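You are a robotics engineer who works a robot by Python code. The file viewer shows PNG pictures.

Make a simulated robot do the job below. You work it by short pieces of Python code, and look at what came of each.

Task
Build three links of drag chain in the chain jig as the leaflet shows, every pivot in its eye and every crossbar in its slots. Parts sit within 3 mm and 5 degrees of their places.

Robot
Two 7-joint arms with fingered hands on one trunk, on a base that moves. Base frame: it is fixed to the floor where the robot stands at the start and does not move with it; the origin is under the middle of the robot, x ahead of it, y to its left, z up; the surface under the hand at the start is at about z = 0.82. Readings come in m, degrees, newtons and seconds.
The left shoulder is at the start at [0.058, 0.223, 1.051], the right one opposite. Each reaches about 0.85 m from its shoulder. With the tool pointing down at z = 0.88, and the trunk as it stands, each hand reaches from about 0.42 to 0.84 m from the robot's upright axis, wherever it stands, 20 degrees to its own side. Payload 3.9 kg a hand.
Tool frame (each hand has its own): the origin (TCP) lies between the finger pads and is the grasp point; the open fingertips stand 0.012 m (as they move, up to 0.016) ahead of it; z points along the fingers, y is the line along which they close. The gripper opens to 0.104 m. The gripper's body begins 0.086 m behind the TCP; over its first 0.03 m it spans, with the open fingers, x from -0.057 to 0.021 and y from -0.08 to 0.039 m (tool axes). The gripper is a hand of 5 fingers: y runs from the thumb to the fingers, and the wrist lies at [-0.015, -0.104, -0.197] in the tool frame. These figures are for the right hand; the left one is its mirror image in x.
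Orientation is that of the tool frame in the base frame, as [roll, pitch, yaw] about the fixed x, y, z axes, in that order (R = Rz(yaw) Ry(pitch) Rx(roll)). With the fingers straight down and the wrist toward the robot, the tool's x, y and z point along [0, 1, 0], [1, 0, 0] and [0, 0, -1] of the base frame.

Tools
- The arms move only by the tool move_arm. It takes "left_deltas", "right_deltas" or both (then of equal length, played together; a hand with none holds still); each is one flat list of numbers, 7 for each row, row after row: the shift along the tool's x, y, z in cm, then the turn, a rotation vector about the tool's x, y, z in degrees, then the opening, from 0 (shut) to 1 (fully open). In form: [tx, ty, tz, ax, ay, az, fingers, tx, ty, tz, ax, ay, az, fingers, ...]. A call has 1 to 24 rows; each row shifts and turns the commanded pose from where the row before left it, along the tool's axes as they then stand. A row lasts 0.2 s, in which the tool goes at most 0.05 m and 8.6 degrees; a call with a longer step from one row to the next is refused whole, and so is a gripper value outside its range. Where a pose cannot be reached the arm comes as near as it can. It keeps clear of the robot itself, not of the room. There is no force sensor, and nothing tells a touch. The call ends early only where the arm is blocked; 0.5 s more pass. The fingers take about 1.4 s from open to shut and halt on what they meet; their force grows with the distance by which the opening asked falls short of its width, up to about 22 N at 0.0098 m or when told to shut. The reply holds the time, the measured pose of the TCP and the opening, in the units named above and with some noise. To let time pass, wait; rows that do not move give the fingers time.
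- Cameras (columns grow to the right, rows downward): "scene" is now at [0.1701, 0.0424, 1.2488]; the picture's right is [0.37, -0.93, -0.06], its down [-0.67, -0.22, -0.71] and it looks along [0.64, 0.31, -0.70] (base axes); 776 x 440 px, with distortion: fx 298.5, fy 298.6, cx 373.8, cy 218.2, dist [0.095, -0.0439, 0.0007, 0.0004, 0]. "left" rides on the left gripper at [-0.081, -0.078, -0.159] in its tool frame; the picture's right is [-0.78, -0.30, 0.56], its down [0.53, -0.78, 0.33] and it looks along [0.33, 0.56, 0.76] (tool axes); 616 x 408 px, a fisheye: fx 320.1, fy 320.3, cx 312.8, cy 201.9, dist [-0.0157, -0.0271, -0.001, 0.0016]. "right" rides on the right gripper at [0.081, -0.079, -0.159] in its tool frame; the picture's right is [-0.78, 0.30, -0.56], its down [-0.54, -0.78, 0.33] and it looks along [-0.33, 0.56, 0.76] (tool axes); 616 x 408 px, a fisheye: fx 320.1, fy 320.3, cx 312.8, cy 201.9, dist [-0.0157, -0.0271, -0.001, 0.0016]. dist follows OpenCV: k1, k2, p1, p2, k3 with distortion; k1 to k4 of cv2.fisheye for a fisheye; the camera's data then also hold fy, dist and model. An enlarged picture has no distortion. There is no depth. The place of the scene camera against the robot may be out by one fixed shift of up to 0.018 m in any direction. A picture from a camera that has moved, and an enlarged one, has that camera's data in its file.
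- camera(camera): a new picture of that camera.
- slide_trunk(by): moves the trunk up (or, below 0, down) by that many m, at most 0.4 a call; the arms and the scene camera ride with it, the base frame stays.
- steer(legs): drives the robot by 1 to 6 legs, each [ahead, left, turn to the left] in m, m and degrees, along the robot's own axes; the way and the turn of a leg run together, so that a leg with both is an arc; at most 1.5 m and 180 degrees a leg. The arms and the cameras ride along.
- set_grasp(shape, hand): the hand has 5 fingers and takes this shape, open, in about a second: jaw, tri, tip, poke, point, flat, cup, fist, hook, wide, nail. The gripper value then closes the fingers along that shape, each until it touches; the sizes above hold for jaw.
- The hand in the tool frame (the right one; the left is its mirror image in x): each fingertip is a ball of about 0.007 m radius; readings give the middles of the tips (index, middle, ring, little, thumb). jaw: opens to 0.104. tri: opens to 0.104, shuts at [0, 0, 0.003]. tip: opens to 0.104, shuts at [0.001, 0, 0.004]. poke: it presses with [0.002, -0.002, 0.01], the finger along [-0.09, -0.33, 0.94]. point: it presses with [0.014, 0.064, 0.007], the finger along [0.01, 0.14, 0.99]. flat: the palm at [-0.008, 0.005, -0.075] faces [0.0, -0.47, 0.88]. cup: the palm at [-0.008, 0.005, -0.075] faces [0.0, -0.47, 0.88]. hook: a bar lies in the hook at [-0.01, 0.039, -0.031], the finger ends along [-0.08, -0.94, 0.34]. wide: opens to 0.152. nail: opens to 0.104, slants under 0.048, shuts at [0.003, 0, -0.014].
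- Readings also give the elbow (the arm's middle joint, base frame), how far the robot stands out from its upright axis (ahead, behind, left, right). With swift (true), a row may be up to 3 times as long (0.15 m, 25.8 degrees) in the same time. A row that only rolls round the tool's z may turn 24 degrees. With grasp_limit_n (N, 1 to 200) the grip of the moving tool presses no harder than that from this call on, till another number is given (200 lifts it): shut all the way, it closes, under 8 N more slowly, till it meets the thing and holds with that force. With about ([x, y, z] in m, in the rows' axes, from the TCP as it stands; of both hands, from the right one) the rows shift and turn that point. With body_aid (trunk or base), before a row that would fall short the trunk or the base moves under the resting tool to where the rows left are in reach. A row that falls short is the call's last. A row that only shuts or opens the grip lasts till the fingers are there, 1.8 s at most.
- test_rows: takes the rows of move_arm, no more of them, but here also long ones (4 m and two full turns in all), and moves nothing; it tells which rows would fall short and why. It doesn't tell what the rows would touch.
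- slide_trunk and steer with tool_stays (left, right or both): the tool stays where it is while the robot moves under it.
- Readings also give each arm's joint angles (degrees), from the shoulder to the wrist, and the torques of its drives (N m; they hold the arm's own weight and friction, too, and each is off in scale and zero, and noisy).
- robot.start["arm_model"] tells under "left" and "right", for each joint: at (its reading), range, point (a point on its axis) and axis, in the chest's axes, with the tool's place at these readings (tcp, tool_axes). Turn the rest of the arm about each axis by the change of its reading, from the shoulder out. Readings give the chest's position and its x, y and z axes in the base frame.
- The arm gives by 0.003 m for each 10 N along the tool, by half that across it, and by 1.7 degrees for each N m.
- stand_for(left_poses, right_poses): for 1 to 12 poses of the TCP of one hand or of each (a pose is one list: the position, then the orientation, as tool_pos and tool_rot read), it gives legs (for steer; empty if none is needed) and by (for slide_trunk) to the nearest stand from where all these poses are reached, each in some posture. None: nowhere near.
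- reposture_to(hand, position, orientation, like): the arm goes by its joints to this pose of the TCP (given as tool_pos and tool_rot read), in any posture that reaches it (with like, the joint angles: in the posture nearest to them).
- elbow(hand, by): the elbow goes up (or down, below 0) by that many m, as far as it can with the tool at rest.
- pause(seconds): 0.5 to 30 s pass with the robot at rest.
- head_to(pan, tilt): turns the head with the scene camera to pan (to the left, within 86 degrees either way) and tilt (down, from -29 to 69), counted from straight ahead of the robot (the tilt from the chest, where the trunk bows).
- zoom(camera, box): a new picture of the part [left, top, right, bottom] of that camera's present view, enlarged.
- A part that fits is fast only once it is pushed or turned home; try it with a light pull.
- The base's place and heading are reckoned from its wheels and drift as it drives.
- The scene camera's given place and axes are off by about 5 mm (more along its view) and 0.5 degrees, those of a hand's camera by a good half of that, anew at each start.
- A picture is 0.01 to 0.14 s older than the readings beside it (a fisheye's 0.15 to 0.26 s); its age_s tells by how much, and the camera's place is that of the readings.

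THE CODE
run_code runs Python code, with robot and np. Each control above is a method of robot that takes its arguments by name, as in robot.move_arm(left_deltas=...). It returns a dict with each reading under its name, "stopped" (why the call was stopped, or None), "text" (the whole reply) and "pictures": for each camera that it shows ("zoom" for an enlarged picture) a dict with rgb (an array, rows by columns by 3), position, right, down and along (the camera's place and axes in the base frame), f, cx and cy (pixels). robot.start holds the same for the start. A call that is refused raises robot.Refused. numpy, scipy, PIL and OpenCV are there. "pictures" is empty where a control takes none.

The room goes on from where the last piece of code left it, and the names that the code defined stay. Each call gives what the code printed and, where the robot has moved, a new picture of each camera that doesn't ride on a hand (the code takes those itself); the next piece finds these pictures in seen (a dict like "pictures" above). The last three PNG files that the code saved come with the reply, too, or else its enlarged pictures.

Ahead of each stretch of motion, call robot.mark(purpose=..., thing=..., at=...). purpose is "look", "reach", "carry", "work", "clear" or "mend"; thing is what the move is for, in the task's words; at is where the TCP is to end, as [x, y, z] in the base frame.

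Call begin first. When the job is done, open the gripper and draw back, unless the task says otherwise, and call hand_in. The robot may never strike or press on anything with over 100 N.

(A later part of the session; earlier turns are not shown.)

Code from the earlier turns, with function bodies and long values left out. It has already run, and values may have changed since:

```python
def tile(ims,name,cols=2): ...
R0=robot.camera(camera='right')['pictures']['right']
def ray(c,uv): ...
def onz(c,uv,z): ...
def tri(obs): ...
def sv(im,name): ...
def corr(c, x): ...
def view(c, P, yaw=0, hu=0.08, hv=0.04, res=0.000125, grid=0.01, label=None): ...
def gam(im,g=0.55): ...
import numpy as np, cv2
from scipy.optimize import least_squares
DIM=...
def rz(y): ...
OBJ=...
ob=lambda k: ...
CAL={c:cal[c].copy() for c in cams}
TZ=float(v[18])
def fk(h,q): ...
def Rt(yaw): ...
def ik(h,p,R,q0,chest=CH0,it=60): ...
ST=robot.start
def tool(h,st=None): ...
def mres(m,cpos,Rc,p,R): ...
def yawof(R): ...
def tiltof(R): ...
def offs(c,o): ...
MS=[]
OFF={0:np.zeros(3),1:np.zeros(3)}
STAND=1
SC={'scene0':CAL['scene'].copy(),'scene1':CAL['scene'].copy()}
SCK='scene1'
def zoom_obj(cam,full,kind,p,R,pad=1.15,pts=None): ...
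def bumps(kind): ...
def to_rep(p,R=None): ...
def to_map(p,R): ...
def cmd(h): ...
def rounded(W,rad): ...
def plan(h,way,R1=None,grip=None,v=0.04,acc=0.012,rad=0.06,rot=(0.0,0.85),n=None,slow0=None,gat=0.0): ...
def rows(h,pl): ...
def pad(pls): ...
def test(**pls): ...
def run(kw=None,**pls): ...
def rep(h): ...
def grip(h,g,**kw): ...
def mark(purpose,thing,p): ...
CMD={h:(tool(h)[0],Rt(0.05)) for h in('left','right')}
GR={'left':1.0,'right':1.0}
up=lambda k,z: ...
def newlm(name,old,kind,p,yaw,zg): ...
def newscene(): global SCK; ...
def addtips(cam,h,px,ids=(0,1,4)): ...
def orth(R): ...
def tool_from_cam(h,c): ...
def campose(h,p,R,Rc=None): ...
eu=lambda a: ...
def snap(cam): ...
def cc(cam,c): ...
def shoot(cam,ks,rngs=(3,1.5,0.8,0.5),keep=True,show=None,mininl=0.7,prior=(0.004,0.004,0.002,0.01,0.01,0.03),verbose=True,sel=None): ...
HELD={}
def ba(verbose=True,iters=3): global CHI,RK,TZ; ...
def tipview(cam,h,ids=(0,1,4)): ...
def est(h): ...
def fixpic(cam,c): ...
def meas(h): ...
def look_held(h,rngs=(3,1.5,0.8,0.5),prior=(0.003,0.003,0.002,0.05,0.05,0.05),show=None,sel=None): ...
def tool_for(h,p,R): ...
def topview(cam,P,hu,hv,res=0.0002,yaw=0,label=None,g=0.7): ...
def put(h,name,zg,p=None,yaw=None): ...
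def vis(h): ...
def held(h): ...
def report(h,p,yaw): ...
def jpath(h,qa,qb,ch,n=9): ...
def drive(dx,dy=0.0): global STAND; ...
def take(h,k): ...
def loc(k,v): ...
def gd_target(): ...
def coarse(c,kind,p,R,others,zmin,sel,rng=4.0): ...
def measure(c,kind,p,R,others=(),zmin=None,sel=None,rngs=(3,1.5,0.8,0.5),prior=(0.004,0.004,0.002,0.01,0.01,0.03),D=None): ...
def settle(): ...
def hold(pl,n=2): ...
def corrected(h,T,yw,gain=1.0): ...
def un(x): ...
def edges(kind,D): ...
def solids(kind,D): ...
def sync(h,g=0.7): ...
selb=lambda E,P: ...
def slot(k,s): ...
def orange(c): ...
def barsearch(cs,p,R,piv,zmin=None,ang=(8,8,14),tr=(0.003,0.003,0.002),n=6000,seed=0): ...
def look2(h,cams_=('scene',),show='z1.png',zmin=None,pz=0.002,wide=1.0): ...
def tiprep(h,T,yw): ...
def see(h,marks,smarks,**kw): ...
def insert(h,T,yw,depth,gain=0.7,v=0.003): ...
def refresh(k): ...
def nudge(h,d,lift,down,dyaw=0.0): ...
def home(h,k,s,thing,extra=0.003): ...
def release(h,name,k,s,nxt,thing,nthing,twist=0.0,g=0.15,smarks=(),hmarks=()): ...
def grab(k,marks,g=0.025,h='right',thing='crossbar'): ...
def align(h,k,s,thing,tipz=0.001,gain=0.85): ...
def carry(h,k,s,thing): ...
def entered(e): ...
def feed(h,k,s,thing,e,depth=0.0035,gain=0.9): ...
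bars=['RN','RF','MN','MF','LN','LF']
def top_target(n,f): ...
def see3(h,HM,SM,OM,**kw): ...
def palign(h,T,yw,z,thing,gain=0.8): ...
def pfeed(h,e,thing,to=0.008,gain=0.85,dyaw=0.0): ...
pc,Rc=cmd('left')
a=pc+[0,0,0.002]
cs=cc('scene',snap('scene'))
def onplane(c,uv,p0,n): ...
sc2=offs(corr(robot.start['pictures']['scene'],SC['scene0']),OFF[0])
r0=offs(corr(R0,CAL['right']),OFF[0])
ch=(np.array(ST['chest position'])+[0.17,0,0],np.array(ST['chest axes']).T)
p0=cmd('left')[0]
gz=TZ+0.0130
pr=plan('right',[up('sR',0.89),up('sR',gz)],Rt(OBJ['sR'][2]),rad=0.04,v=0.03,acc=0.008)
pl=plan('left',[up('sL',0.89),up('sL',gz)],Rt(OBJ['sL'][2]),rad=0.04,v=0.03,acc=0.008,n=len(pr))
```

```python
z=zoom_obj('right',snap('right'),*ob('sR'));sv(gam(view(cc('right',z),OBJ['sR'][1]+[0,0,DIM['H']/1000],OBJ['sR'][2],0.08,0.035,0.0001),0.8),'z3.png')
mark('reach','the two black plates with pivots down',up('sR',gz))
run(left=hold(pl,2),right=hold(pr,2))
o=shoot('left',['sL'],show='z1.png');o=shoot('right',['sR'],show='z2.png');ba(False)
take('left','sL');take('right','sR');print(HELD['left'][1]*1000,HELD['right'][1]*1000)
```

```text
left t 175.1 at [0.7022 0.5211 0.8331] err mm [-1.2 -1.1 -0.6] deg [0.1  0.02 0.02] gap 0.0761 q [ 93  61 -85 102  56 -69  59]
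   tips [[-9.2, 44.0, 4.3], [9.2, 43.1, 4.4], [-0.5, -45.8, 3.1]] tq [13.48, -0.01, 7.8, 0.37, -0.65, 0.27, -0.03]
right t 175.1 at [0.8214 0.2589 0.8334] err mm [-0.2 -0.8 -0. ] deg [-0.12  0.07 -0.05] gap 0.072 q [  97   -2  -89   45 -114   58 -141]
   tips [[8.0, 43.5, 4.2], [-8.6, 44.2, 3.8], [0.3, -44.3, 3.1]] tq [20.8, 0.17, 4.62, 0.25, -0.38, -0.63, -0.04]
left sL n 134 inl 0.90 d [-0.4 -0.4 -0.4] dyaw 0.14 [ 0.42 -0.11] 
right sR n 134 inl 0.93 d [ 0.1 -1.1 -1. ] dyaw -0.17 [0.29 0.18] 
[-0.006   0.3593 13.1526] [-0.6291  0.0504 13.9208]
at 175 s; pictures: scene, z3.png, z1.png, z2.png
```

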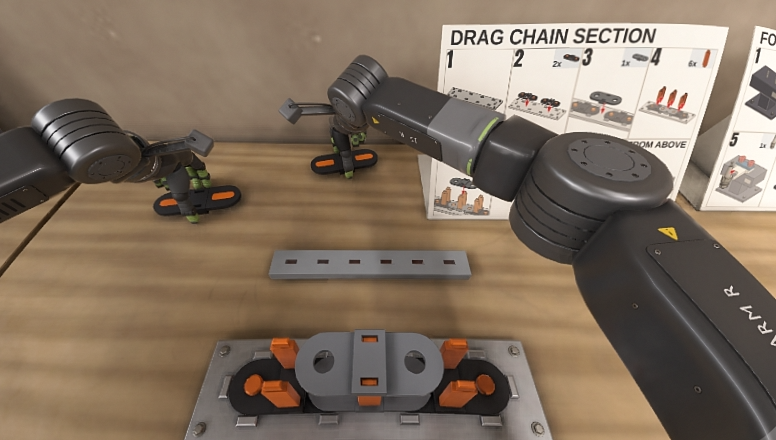

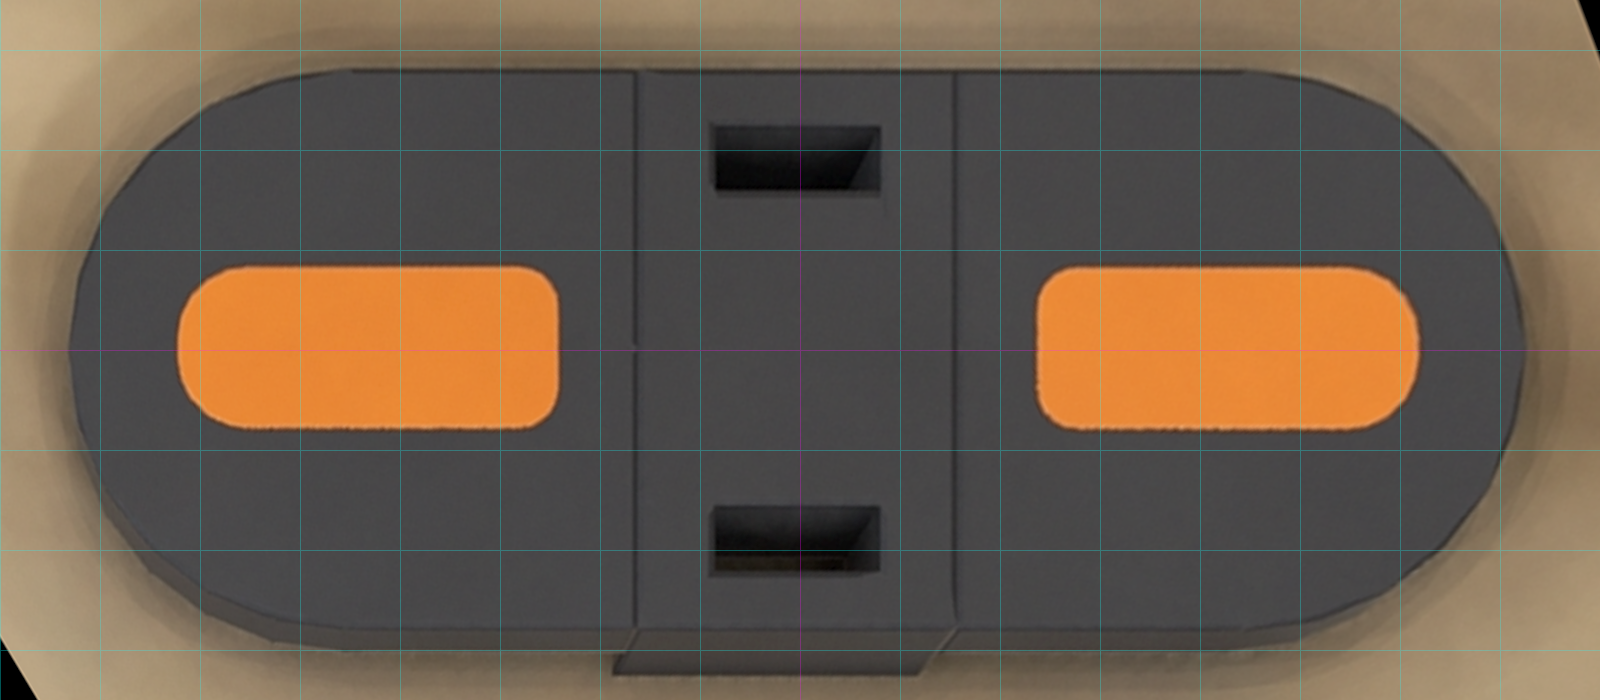

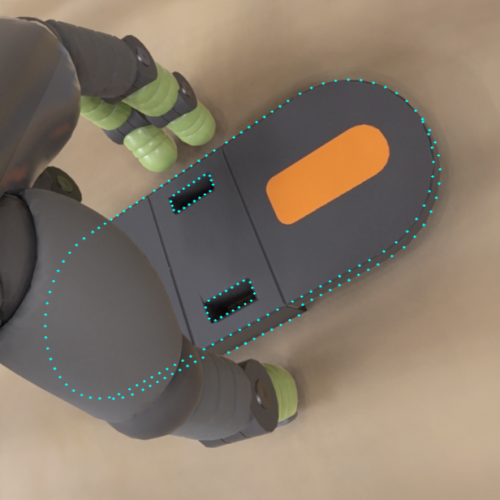

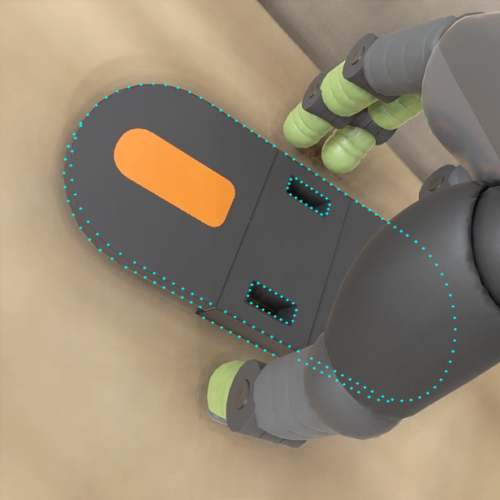

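```python
_edges2=edges
def edges(kind,D):
    E=_edges2(kind,D)
    if kind!='bd': return E
    A=[];z=D['H']+0.25
    for s in(1,-1):
        for q in(1,-1):
            for y in np.linspace(29,54,9): A.append([q*8.1,s*y,z,0,1,0,0,0,1,0,0,1])
        for x in np.linspace(-3.3,3.3,5): A.append([x,s*23.95,z,1,0,0,0,0,1,0,0,1])
        for x in np.linspace(-1,1,3): A.append([x,s*62.05,z,1,0,0,0,0,1,0,0,1])
    return np.r_[E,np.array(A,float)]
r=run(left=[(*CMD['left'],0.48)],right=[(*CMD['right'],0.48)])
a=look_held('left');b=look_held('right')
pL=cmd('left')[0];pR=cmd('right')[0]
pr=plan('right',[pR+[0,0,0.07],[0.75,0.25,0.97]],Rt(0),rad=0.05,v=0.035,acc=0.01,rot=(0.3,1))
pl=plan('left',[pL+[0,0,0.07],[0.66,0.52,0.97]],Rt(0),rad=0.05,n=len(pr),rot=(0.3,1));test(left=pl,right=pr)
mark('carry','the two black plates with pivots down, to the chain jig',[0.58,0.25,0.97])
r=run(left=pl,right=pr)
drive(-0.17);settle()
a=look_held('left');b=look_held('right');tile([a,b],'z1.png')
o=shoot('scene',['GU','BL','BR','LN','RN','LF','RF','GD'],rngs=(5,),show='z2.png');o=shoot('left',['LF','LN','BL','GU'],rngs=(5,));o=shoot('right',['LF','LN','GU','RF'],rngs=(5,));ba()
```

```text
left t 176.7 at [0.7022 0.5214 0.8332] err mm [-1.1 -1.2 -0.5] deg [0.1  0.02 0.02] gap 0.0503 q [ 93  61 -85 102  56 -69  59]
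   tips [[-8.9, 31.1, 3.3], [9.2, 31.2, 4.2], [0.4, -35.9, 2.3]] tq [13.46, 0.69, 7.72, 0.69, -0.7, 0.35, 0.01]
right t 176.7 at [0.8215 0.2593 0.8335] err mm [-0.1 -0.8  0.1] deg [-0.12  0.07 -0.05] gap 0.0516 q [  97   -2  -89   45 -114   58 -141]
   tips [[7.6, 32.8, 4.1], [-8.7, 33.2, 3.5], [0.3, -32.8, 2.6]] tq [21.34, -0.09, 4.66, 0.49, -0.35, -0.56, -0.05]
left held bd n 145 inl 0.88 in tool mm [ 0.03 -1.61 12.93] rot (base axes at yaw 0) [ 0.06 -0.33  0.13]
right held bd n 143 inl 0.98 in tool mm [-0.45  0.54 13.66] rot (base axes at yaw 0) [-0.09 -0.25 -0.25]
{'left': 8, 'right': 8} every row is in reach
left fingertips at the last pose, as now bent (base frame): [[0.69, 0.517, 0.966], [0.69, 0.535, 0.966], [0.651, 0.551, 1.032], [0.65, 0.562, 1.037], [0.623, 0.526, 0.967]]
right fingertips at the last pose, as now bent (base frame): [[0.783, 0.265, 0.966], [0.783, 0.248, 0.966], [0.743, 0.231, 1.031], [0.743, 0.22, 1.037], [0.717, 0.256, 0.967]]
left t 178.8 at [0.6594 0.52   0.9699] err mm [-1.2  0.1 -0.2] deg [-0.1  -0.1  -0.08] gap 0.051 q [107  67 -77 107  74 -80  40]
   tips [[-9.8, 31.6, 4.6], [8.5, 32.4, 3.6], [0.4, -35.9, 2.3]] tq [12.13, -1.64, 7.75, -0.36, -0.52, 0.55, -0.05]
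right t 178.8 at [0.7492 0.2498 0.97  ] err mm [-1.6 -0.3  0.1] deg [-0.    0.2  -0.08] gap 0.0522 q [ 112    4  -87   68 -113   82 -115]
   tips [[9.0, 32.8, 3.9], [-8.7, 33.2, 3.5], [1.4, -34.0, 3.9]] tq [20.39, 1.19, 5.7, -0.99, -0.58, -0.32, -0.07]
base [0.1194 0.2028 0.2   ] [-0.0511  0.196   0.3   ]
left t 181.0 at [0.4864 0.52   0.9696] err mm [-1.5  2.8 -0.2] deg [-0.1  -0.    0.12] gap 0.0512 q [107  66 -77 107  74 -80  41]
   tips [[-9.8, 31.6, 4.6], [8.5, 32.4, 3.6], [-0.9, -35.9, 3.6]] tq [12.35, -1.96, 7.68, -0.25, -0.5, 0.47, -0.03]
right t 181.0 at [0.5789 0.2512 0.9696] err mm [-0.3  3.4 -0.2] deg [-0.1   0.2   0.22] gap 0.0516 q [ 112    4  -87   68 -113   82 -115]
   tips [[9.0, 32.8, 3.9], [-9.7, 34.1, 4.3], [0.5, -33.9, 2.8]] tq [19.89, 0.92, 5.9, -0.39, -0.56, -0.34, -0.04]
left held bd n 144 inl 0.90 in tool mm [-0.01 -2.13 13.11] rot (base axes at yaw 0) [1.46 0.03 0.88]
right held bd n 144 inl 0.88 in tool mm [-0.    0.03 13.93] rot (base axes at yaw 0) [ 0.65 -0.61 -0.26]
scene GU n 263 inl 0.78 d [-1.4 -0.3  0.1] dyaw 0.06 [-0.06  0.08] 
scene BL n 125 inl 0.92 d [-1.2  0.2 -0.5] dyaw -0.06 [-0.21  0.11] 
scene BR n 123 inl 0.85 d [-2.2  0.1  1. ] dyaw -0.04 [0.26 0.28] 
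scene LN n 97 inl 1.00 d [-1.6 -0.1  0.1] dyaw -0.15 [0.11 0.03] 
scene RN n 97 inl 0.97 d [-1.5 -0.1 -0.1] dyaw 0.07 [ 0.07 -0.06] 
scene LF n 52 inl 1.00 d [-1.1  0.  -0.4] dyaw 0.08 [0.11 0.04] 
scene RF n 54 inl 0.98 d [-0.8 -0.3 -1. ] dyaw 0.15 [ 0.07 -0.12] 
scene GD n 160 inl 0.95 d [-1.3 -0.1 -0.3] dyaw -0.12 [-0.43  0.13] 
chi2 med/max 1.4 19.8 [] TZ 0.8204 RK 0.8365 off 5 [ 9.41 -2.51] -0.276
  cal {'left': ([-2.6, 0.2, -1.6], [0.16, -0.3, 0.1]), 'right': ([0.2, 1.8, -2.3], [0.17, -0.15, 0.29])}
at 181 s; pictures: scene, z1.png, z2.png
```

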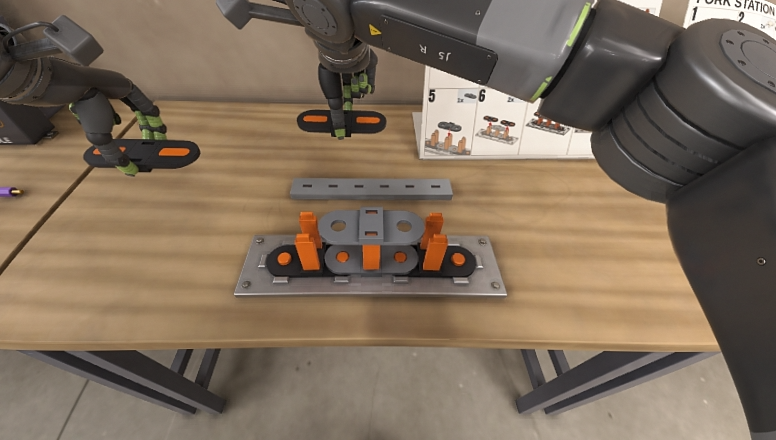

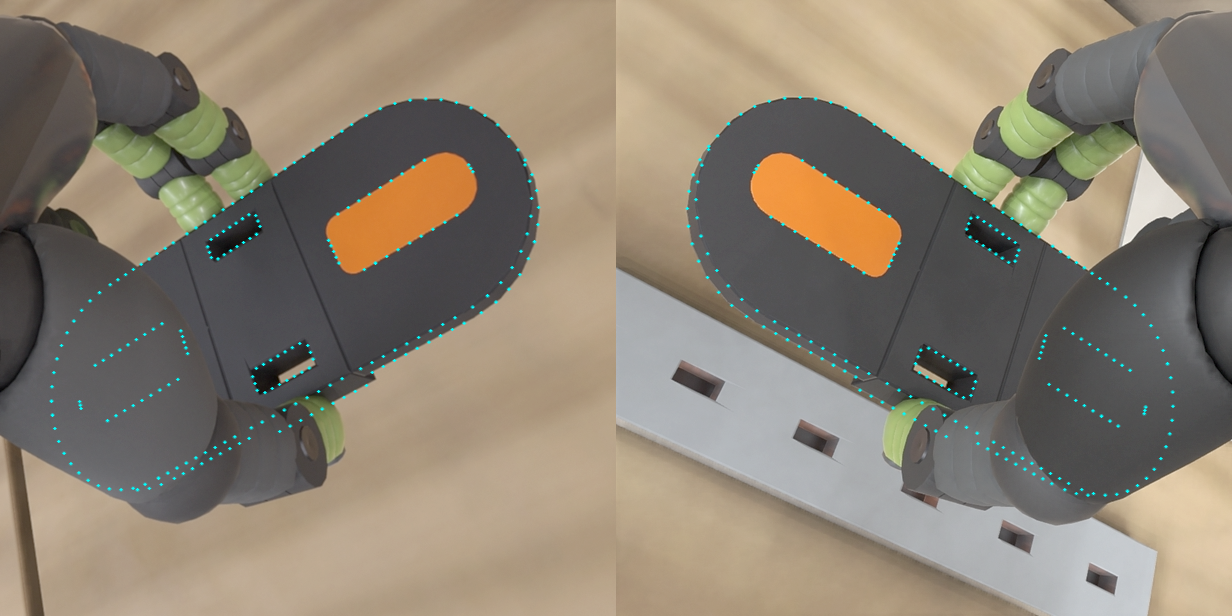

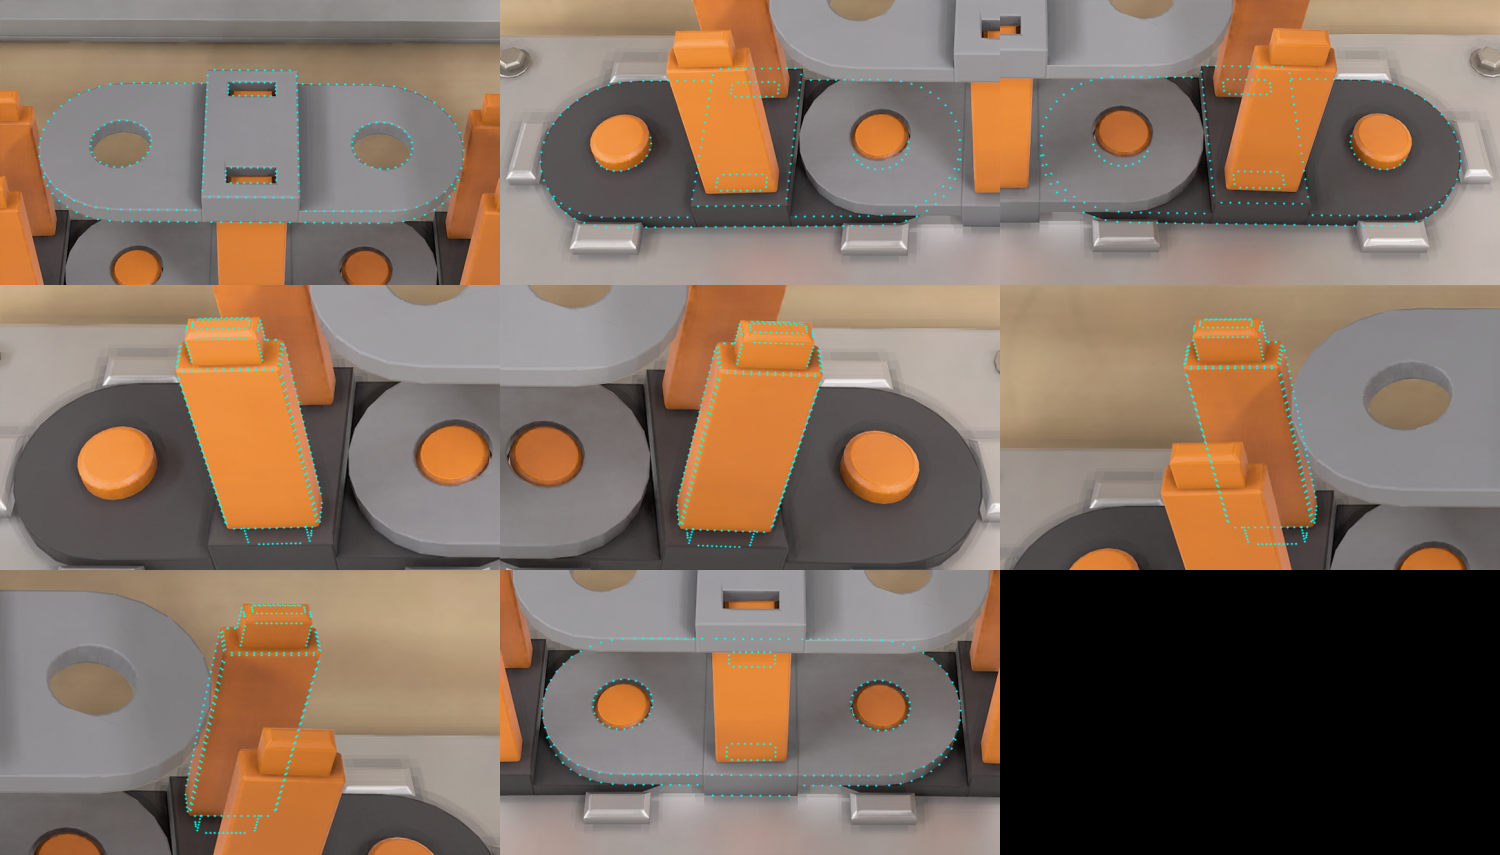

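```python
OFF[STAND]=OFF[STAND-1]+[0.0013,0.0001,np.radians(0.05)];SC[SCK]=SC['scene%d'%(len(SC)-2)].copy()
for h in('left','right'): CMD[h]=(0.3*CMD[h][0]+0.7*tool(h)[0],tool(h)[1])
def top2(n,f,s):
    """seat of a black top plate: both tabs and the grey plate's eye"""
    T,yw=top_target(n,f);eye=loc('GU',[0,s*45,0])
    def r(x):
        Q=rz(x[2]);o=np.r_[x[:2],0]
        return np.r_[(o+Q@[-0.019,0,0]-OBJ[n][1])[:2],(o+Q@[0.019,0,0]-OBJ[f][1])[:2],(o+Q@[0,-s*0.045,0]-eye)[:2]*0.7,np.radians([x[2]-OBJ[n][2],x[2]-OBJ[f][2]])*0.006]*1000
    x=least_squares(r,np.r_[T[:2],yw],x_scale=[0.001,0.001,1]);return np.r_[x.x[:2],OBJ['GU'][1][2]],float(x.x[2])
T,yw=top2('RN','RF',-1);print(T,yw,top2('LN','LF',1))
tp,tR=tool_for('right',T+[0,0,0.018],rz(yw));p0=cmd('right')[0]
pr=plan('right',[np.r_[tp[:2],0.975],tp],tR,rad=0.02,v=0.035,acc=0.009,rot=(0.1,0.8));test(right=pr)
thR='black plate with pivots down, onto the right crossbars';mark('carry',thR,tp)
r=run(right=hold(pr,2))
HM=['GU','GD','LN','LF','BR'];SM=['GU','LN','RN','BR','BL','GD']
shoot('right',HM,rngs=(5,),show='z2.png');ba()
see3('right',HM,SM,None,show='z1.png');e=report('right',*top2('RN','RF',-1))
```

```text
[0.394  0.1112 0.9162] -0.4353998358368716 (array([0.394 , 0.2917, 0.9162]), 1.258986935187703)
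{'right': 11} every row is in reach
right fingertips at the last pose, as now bent (base frame): [[0.427, 0.126, 0.942], [0.428, 0.108, 0.942], [0.39, 0.093, 1.011], [0.389, 0.081, 1.016], [0.36, 0.117, 0.944]]
right t 184.1 at [0.3942 0.1121 0.9476] err mm [ 0.2  1.4 -1.1] deg [ 0.15 -0.31 -0.26] gap 0.0516 q [ 114   36  -85  126 -110   94  -91]
   tips [[9.0, 32.8, 3.9], [-9.7, 34.1, 4.3], [0.5, -33.9, 2.8]] tq [14.33, 0.45, 5.74, -1.45, -0.75, -0.11, -0.12]
right GU n 206 inl 0.90 d [-0.3 -0.8 -0. ] dyaw 0.21 [-0.37  0.07] 
right GD n 89 inl 0.97 d [-0.4 -0.8 -0.1] dyaw 0.12 [-0.1   0.01] 
right LN n 71 inl 0.99 d [-0.7 -0.9  0.4] dyaw 0.02 [0.06 0.06] 
right LF n 45 inl 0.87 d [-0.3 -0.3 -0.8] dyaw 0.36 [0.13 0.08] 
right BR n 68 inl 0.85 d [-0.3 -0.5  0.4] dyaw 0.15 [-0.56  0.14] 
chi2 med/max 1.4 19.8 [] TZ 0.8204 RK 0.8365 off 5 [ 0.23 -3.97] -0.444
  cal {'left': ([-2.6, 0.2, -1.6], [0.16, -0.3, 0.1]), 'right': ([0.2, 1.8, -2.3], [0.17, -0.15, 0.29])}
right held [(145, 0.94), (180, 0.93)] chi 10.8 in tool mm [-0.1   0.25 14.73] rot [ 0.82 -0.56 -0.17]
held - target mm [ 0.34  1.19 17.32] dyaw -0.27 tilt [-0.21 -0.34] | vis-cmd [0.1 0.5 0.2]
at 184 s; pictures: scene, z2.png, z1.png
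```

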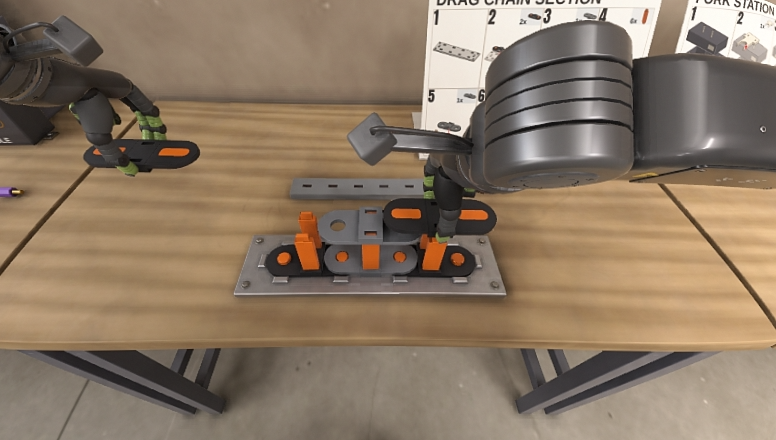

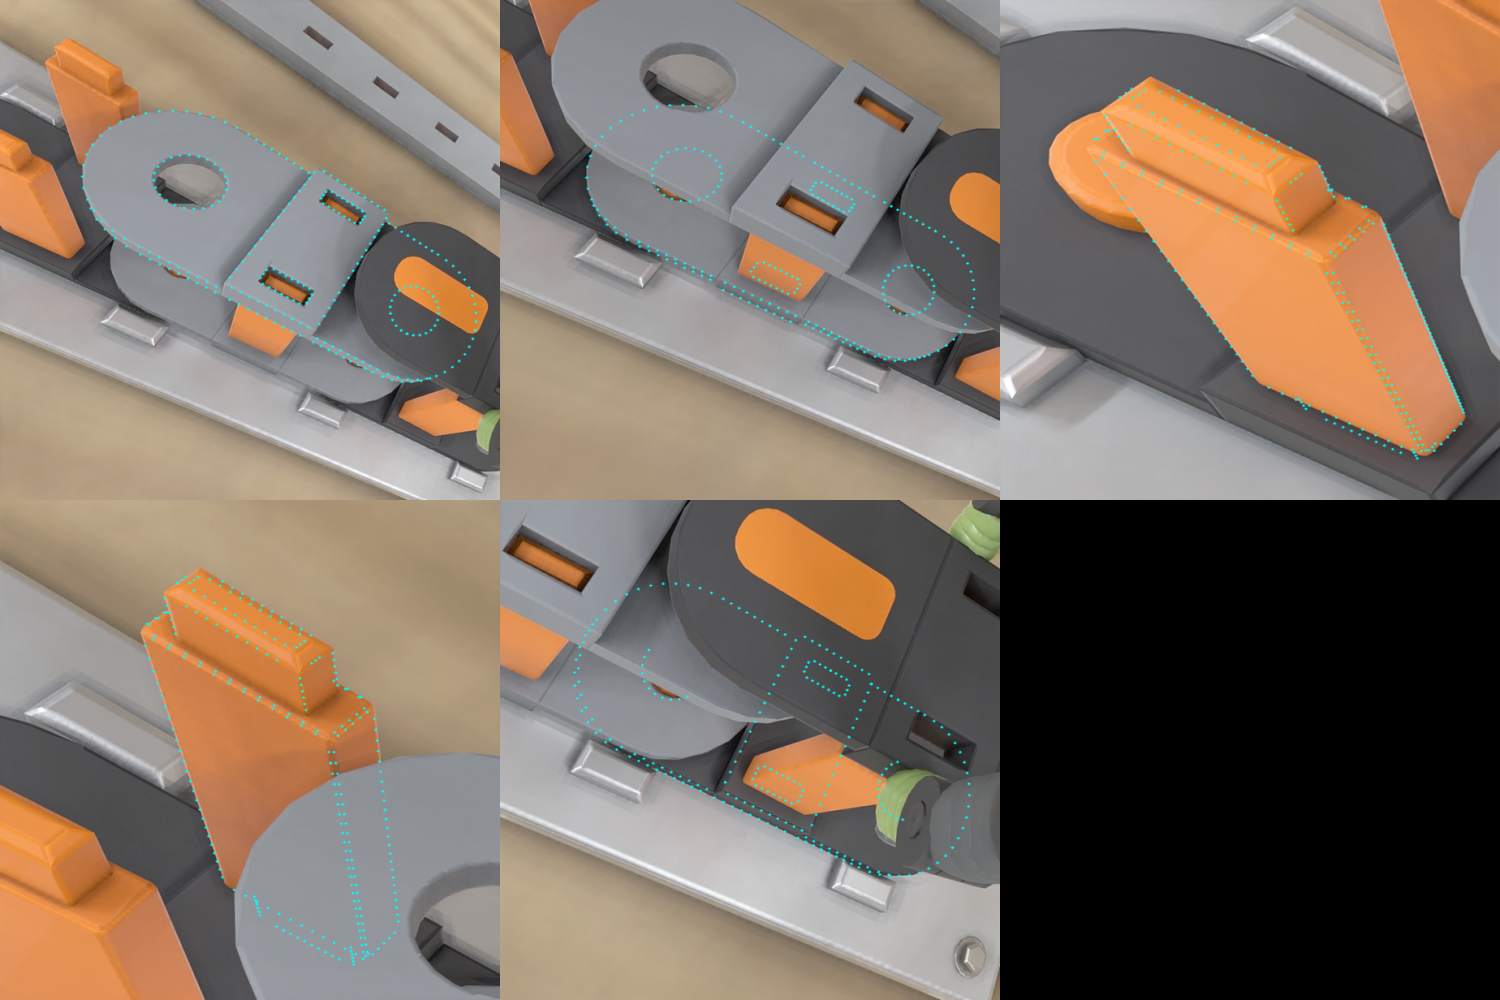

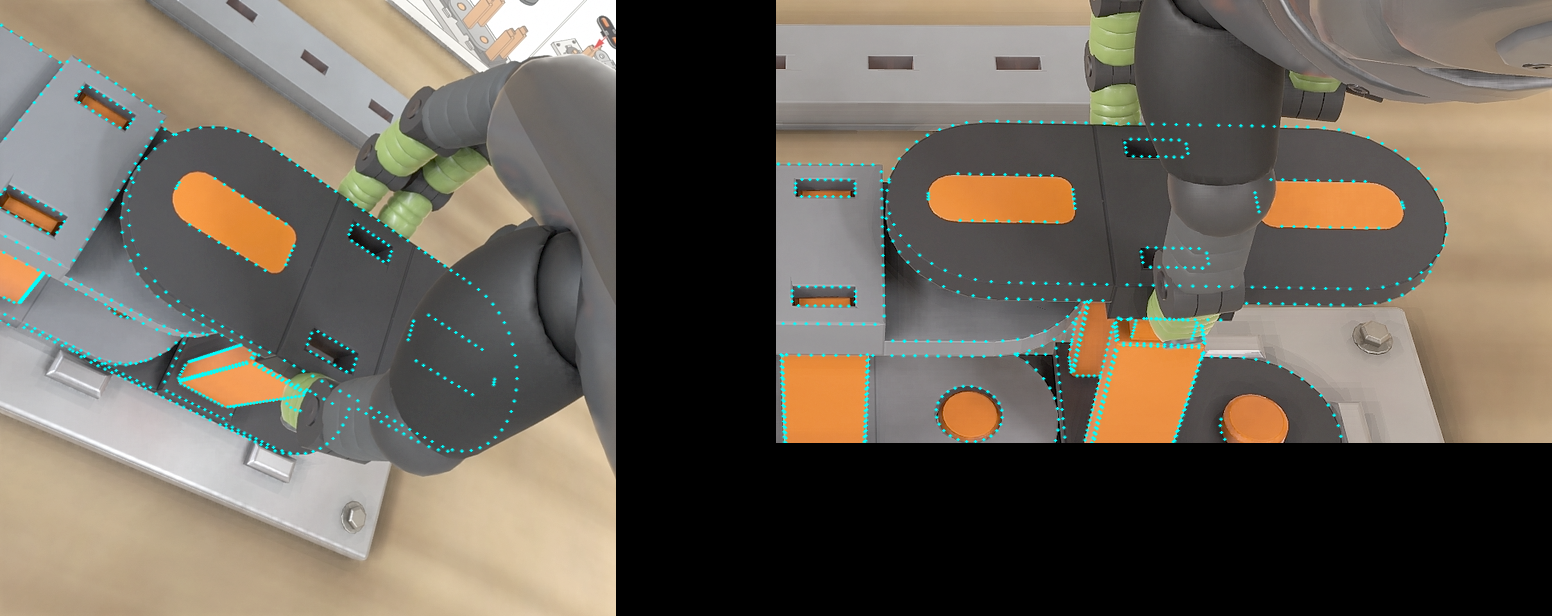

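```python
T,yw=top2('RN','RF',-1);r=palign('right',T+np.r_[e[:2]*0.25,0],yw,0.0126,thR,gain=0.6)
see3('right',HM,SM,None,show='z1.png');e=report('right',*top2('RN','RF',-1))
```

```text
right t 185.0 at [0.3931 0.112  0.9434] err mm [-1.6  1.5 -0. ] deg [-0.14 -0.23  0.18] gap 0.0516 q [ 113   36  -85  126 -110   94  -92]
   tips [[9.0, 32.8, 3.9], [-9.7, 34.1, 4.3], [0.5, -33.9, 2.8]] tq [14.35, -0.82, 6.12, -1.3, -0.75, -0.05, -0.03]
right held [(143, 0.98), (178, 0.98)] chi 23.2 in tool mm [ 0.31  0.03 14.28] rot [ 1.06 -0.53 -0.04]
held - target mm [-0.16  0.44 13.01] dyaw 0.42 tilt [-0.04 -0.03] | vis-cmd [-0.4  0.5  0.2]
at 185 s; pictures: scene, z1.png
```

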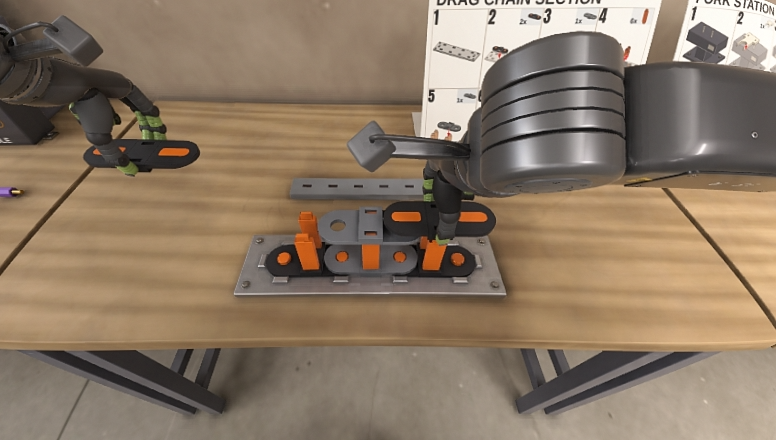

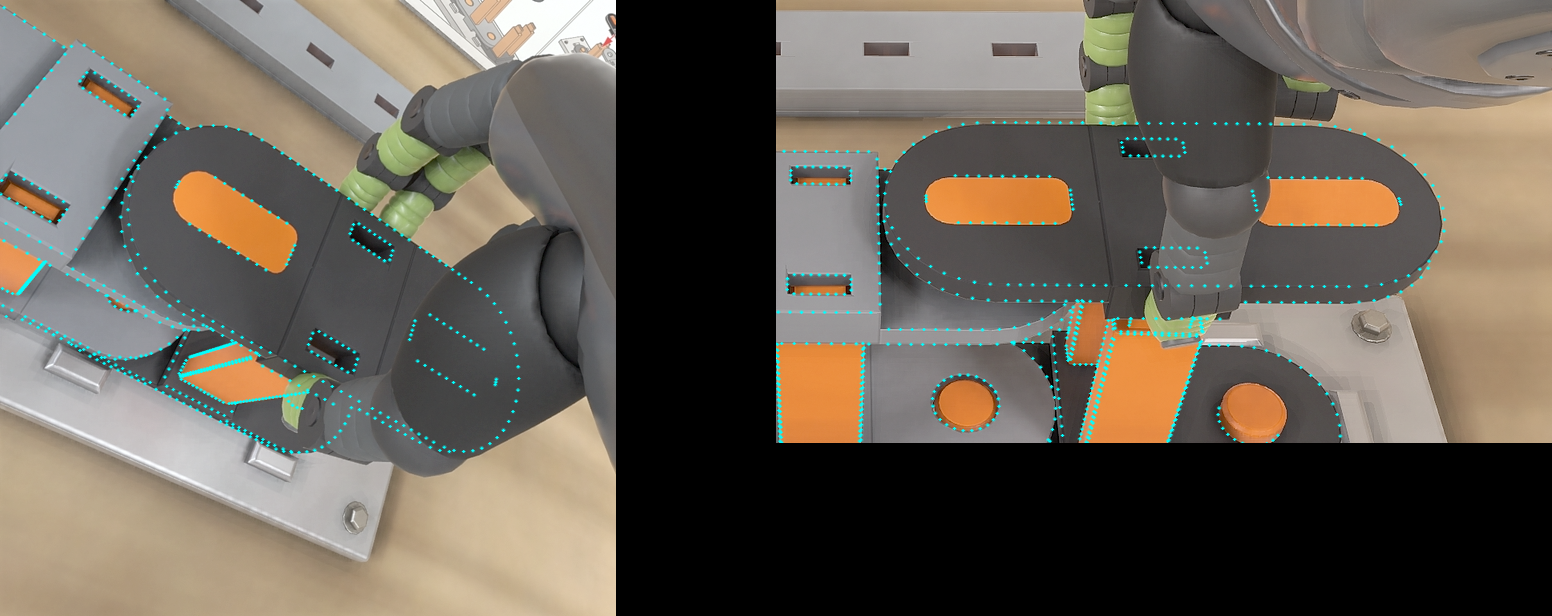

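```python
r=pfeed('right',e,thR,dyaw=-0.25)
see3('right',HM,SM,None,show='z1.png');e=report('right',*top2('RN','RF',-1))
```

```text
right t 186.7 at [0.3937 0.1112 0.9377] err mm [-1.5  1.1 -1.5] deg [-0.15 -0.23 -0.17] gap 0.0516 q [ 113   36  -86  126 -111   94  -91]
   tips [[9.0, 32.8, 3.9], [-9.7, 34.1, 4.3], [0.5, -33.9, 2.8]] tq [14.83, -0.04, 5.99, -1.27, -0.79, -0.08, -0.05]
right held [(145, 0.92), (179, 0.97)] chi 0.9 in tool mm [ 0.18 -0.   13.87] rot [ 0.88 -0.5  -0.12]
held - target mm [-0.01 -0.44  7.03] dyaw -0.15 tilt [0.04 0.11] | vis-cmd [-0.5  0.3 -1.1]
at 187 s; pictures: scene, z1.png
```

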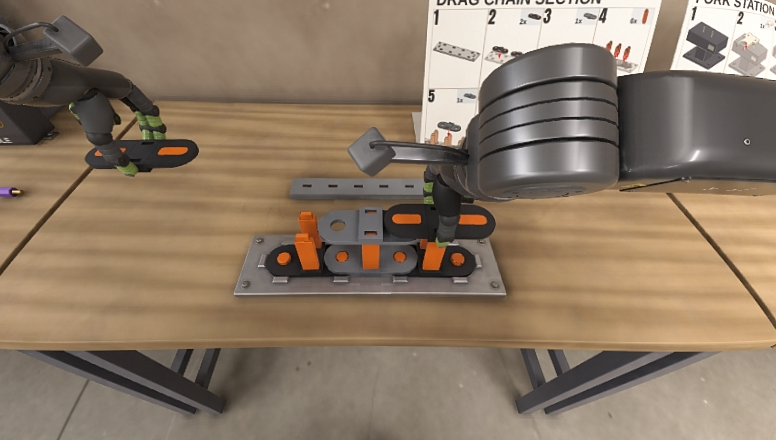

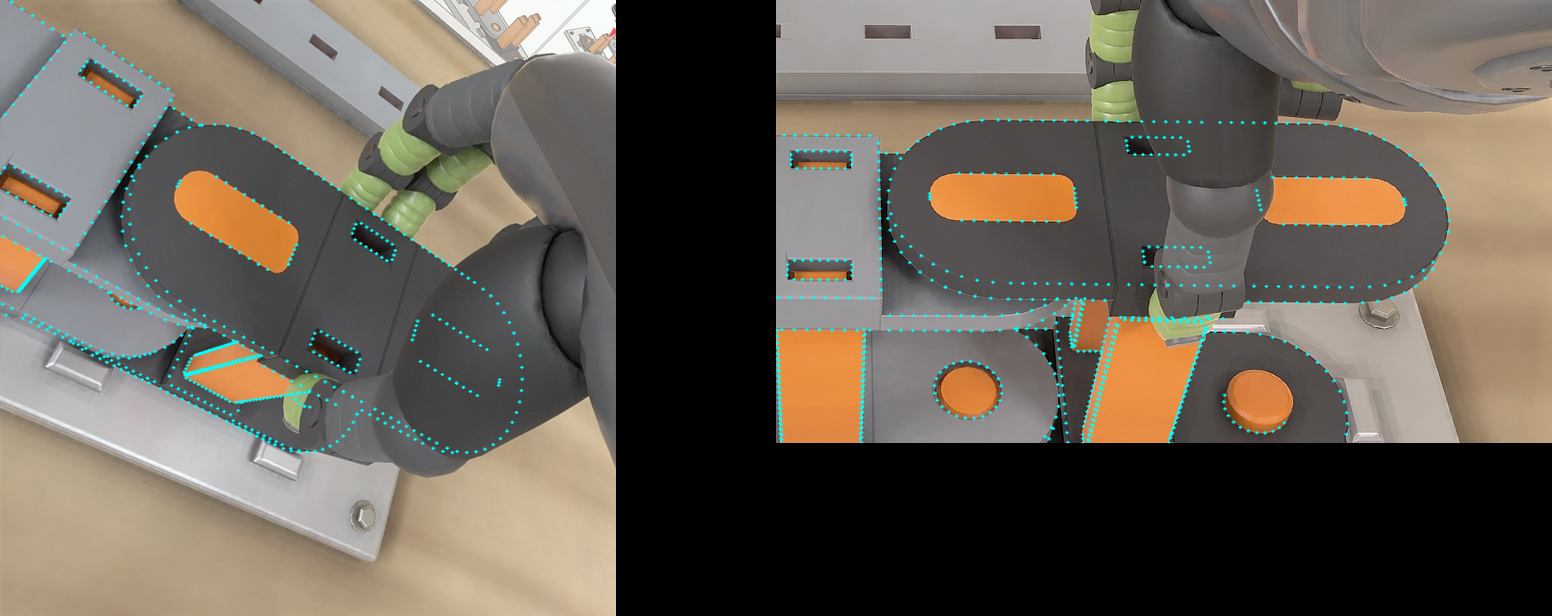

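```python
pc,Rc=cmd('right');d=np.array([0.0001,0.0006,0]);R1=CMD['right'][1];g=GR['right']
pl=[(to_rep(pc+d+[0,0,-z]),R1,g) for z in(0.0004,0.0022,0.004)];mark('work',thR,pc+d-[0,0,0.004])
r=run(right=hold(pl,2))
newscene();shoot('scene',['LN','RN','BR','BL','GD'],verbose=False);shoot('right',['GD','LN','LF','BR'],verbose=False);ba(False,2)
shoot('right',['GU'],keep=False);shoot('scene',['GU'],keep=False)
look2('right',show='z1.png');e=report('right',*top2('RN','RF',-1))
```

```text
right t 188.3 at [0.3943 0.1117 0.9338] err mm [-1.   1.1 -1.2] deg [-0.15 -0.23 -0.17] gap 0.0516 q [ 112   36  -86  127 -112   94  -91]
   tips [[9.0, 32.8, 3.9], [-9.7, 34.1, 4.3], [0.5, -33.9, 2.8]] tq [14.52, -0.09, 5.8, -1.41, -0.77, -0.03, -0.03]
right GU n 205 inl 0.86 d [ 0.1  0.1 -0.3] dyaw 0.01 [-0.37 -0.02] 
scene GU n 211 inl 0.88 d [-0.  -0.2 -0.1] dyaw 0.12 [-0.28 -0.1 ] 
right held [(144, 0.97), (178, 0.97)] chi 1.8 in tool mm [-0.09  0.12 14.25] rot [ 0.74 -0.52 -0.15]
held - target mm [0.39 0.26 2.71] dyaw -0.15 tilt [-0.01  0.27] | vis-cmd [-0.4  0.6 -1. ]
at 188 s; pictures: scene, z1.png
```

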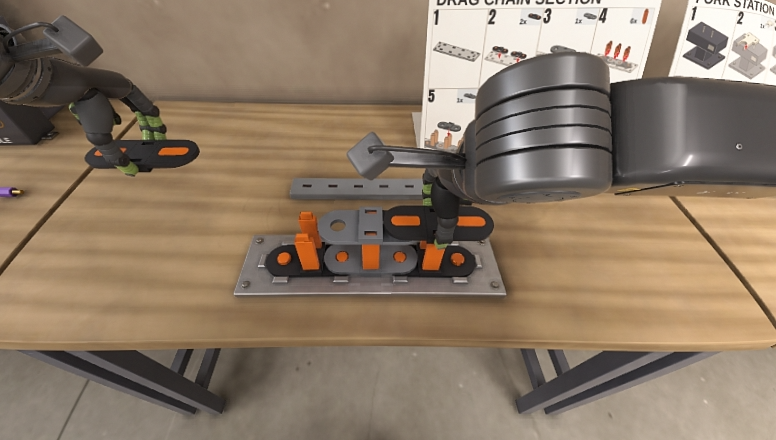

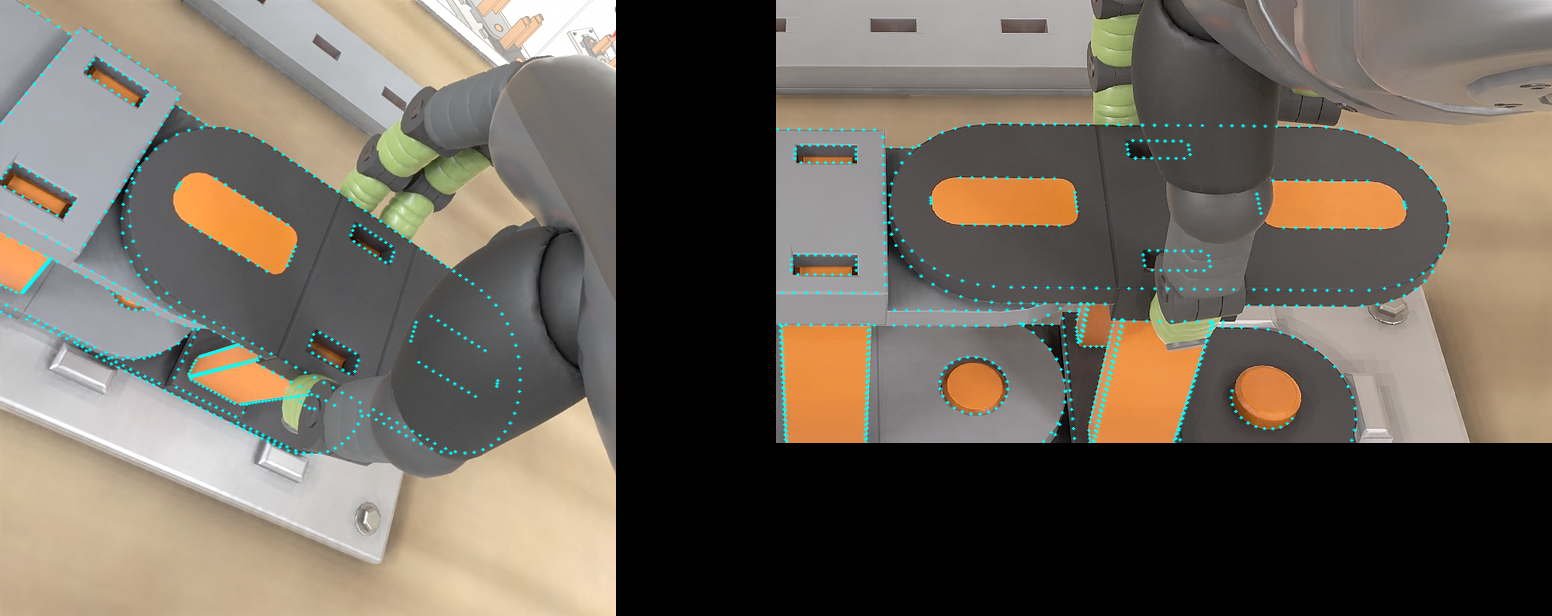

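```python
pc,Rc=cmd('right');tp=pc+[-0.0002,0,-e[2]-0.003];mark('work',thR,tp)
r=run(right=hold(plan('right',[tp],n=3),2))
newscene();shoot('scene',['LN','RN','BR','BL','GD'],verbose=False);shoot('right',['GD','LN','LF','BR'],verbose=False);ba(False,2)
shoot('right',['GU'],keep=False);shoot('scene',['GU'],keep=False)
look2('right',show='z1.png');e=report('right',*top2('RN','RF',-1))
```

```text
right t 189.5 at [0.3947 0.1115 0.929 ] err mm [0.1 0.7 0.6] deg [-0.15 -0.33 -0.17] gap 0.052 q [ 112   36  -86  127 -112   94  -90]
   tips [[9.0, 32.8, 3.9], [-8.4, 34.1, 4.3], [0.5, -33.9, 2.8]] tq [12.35, -0.41, 4.88, -0.61, -0.41, -0.08, -0.02]
right GU n 204 inl 0.87 d [ 0.1  0.1 -0.3] dyaw -0.03 [-0.27  0.07] 
scene GU n 209 inl 0.86 d [-0.4 -0.3  0.4] dyaw -0.03 [-0.14 -0.03] 
right held [(144, 0.96), (179, 0.96)] chi 2.3 in tool mm [-0.18  0.43 13.49] rot [ 0.9  -0.41  0.28]
held - target mm [ 0.39  0.22 -0.48] dyaw 0.25 tilt [0.04 0.06] | vis-cmd [-0.4  0.6  0.7]
at 190 s; pictures: scene, z1.png
```

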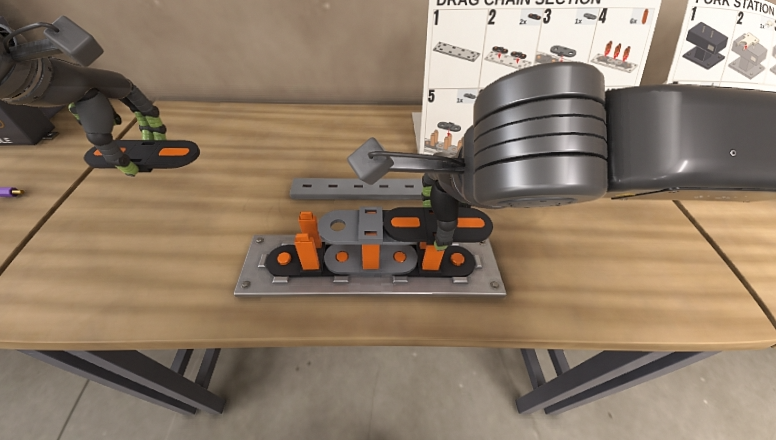

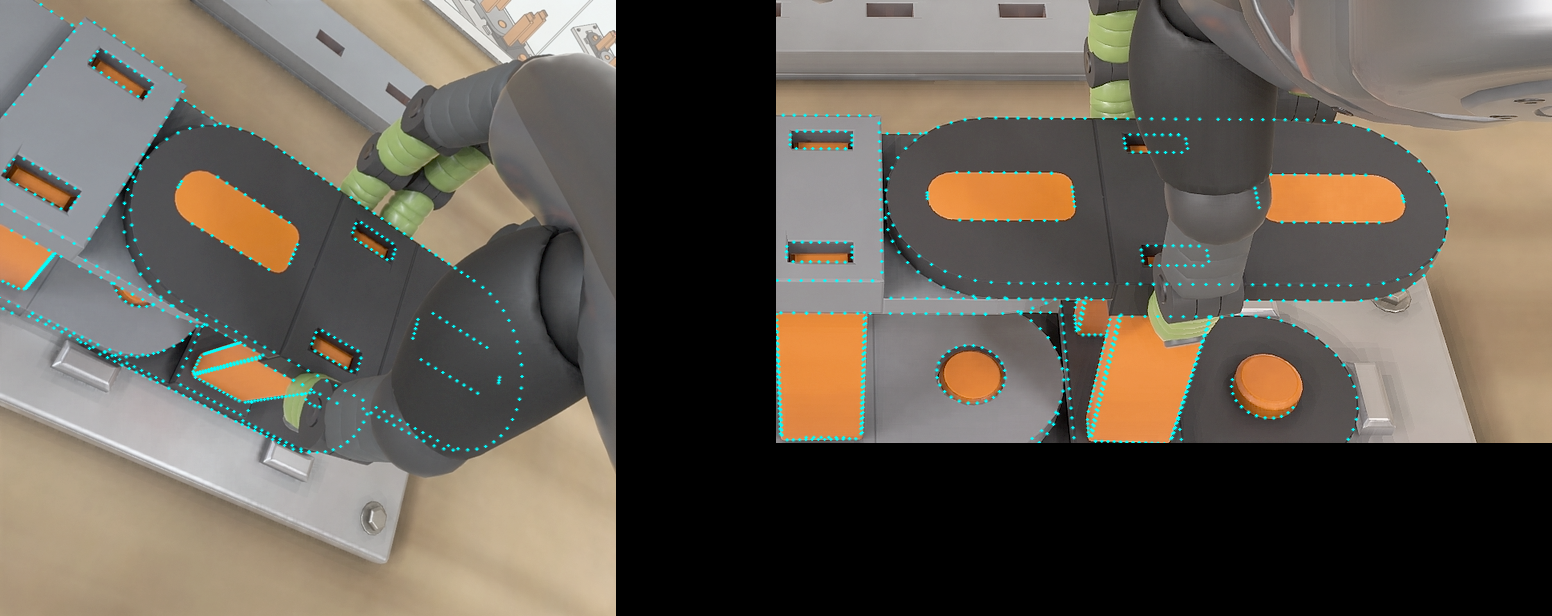

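```python
import inspect
print(cmd('right'),cmd('left'),GR,HELD.keys())
park=np.array([0.42,-0.03,0.985])
pc,Rc=cmd('right');a=pc+[0,0,0.002]
mark('clear','black plate (pivots down), right',park)
r=run(right=[(to_rep(a),CMD['right'][1],GR['right']),(to_rep(a),CMD['right'][1],0.70)])
put('right','SR','top2')
p0,_=cmd('right')
pl=plan('right',[np.r_[p0[:2],0.985],park],Rt(15),0.72,rad=0.022,rot=(0.3,0.95))
print(len(pl))
r=run(right=pl)
print(cmd('right'),vis('right'))
```

```text
(array([0.3945, 0.1112, 0.9287]), array([[ 0.0058,  0.9999, -0.0128],
       [ 0.9999, -0.006 , -0.0148],
       [-0.0149, -0.0128, -0.9998]])) (array([0.4888, 0.5193, 0.9702]), array([[ 0.0002,  1.    ,  0.0017],
       [ 1.    , -0.0002, -0.0017],
       [-0.0017,  0.0017, -1.    ]])) {'left': 0.48, 'right': 0.48} dict_keys(['left', 'right'])
right t 191.2 at [0.3945 0.1115 0.93  ] err mm [ 0.   0.7 -1.4] deg [-0.15 -0.23 -0.17] gap 0.0736 q [ 112   36  -86  127 -112   94  -90]
   tips [[9.1, 42.5, 4.4], [-9.5, 43.7, 4.7], [0.2, -44.4, 2.8]] tq [14.55, -0.03, 5.87, -1.55, -0.71, -0.02, -0.01]
8
right t 194.1 at [ 0.4178 -0.0291  0.9825] err mm [-2.2  0.9 -2.5] deg [ 0.03 -0.1  -0.11] gap 0.0752 q [ 112   64  -78  122  -99   80 -136]
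   tips [[9.4, 43.4, 3.4], [-9.5, 43.7, 4.7], [0.3, -44.9, 3.1]] tq [12.12, -1.68, 5.71, -1.04, -0.51, -0.5, 0.0]
(array([ 0.42 , -0.03 ,  0.985]), array([[-0.2588,  0.9659,  0.    ],
       [ 0.9659,  0.2588,  0.    ],
       [ 0.    ,  0.    , -1.    ]])) (array([ 0.4178, -0.0291,  0.9825]), array([[-0.2579,  0.9662,  0.0007],
       [ 0.9662,  0.2579,  0.0014],
       [ 0.0012,  0.001 , -1.    ]]))
at 194 s; pictures: scene
```

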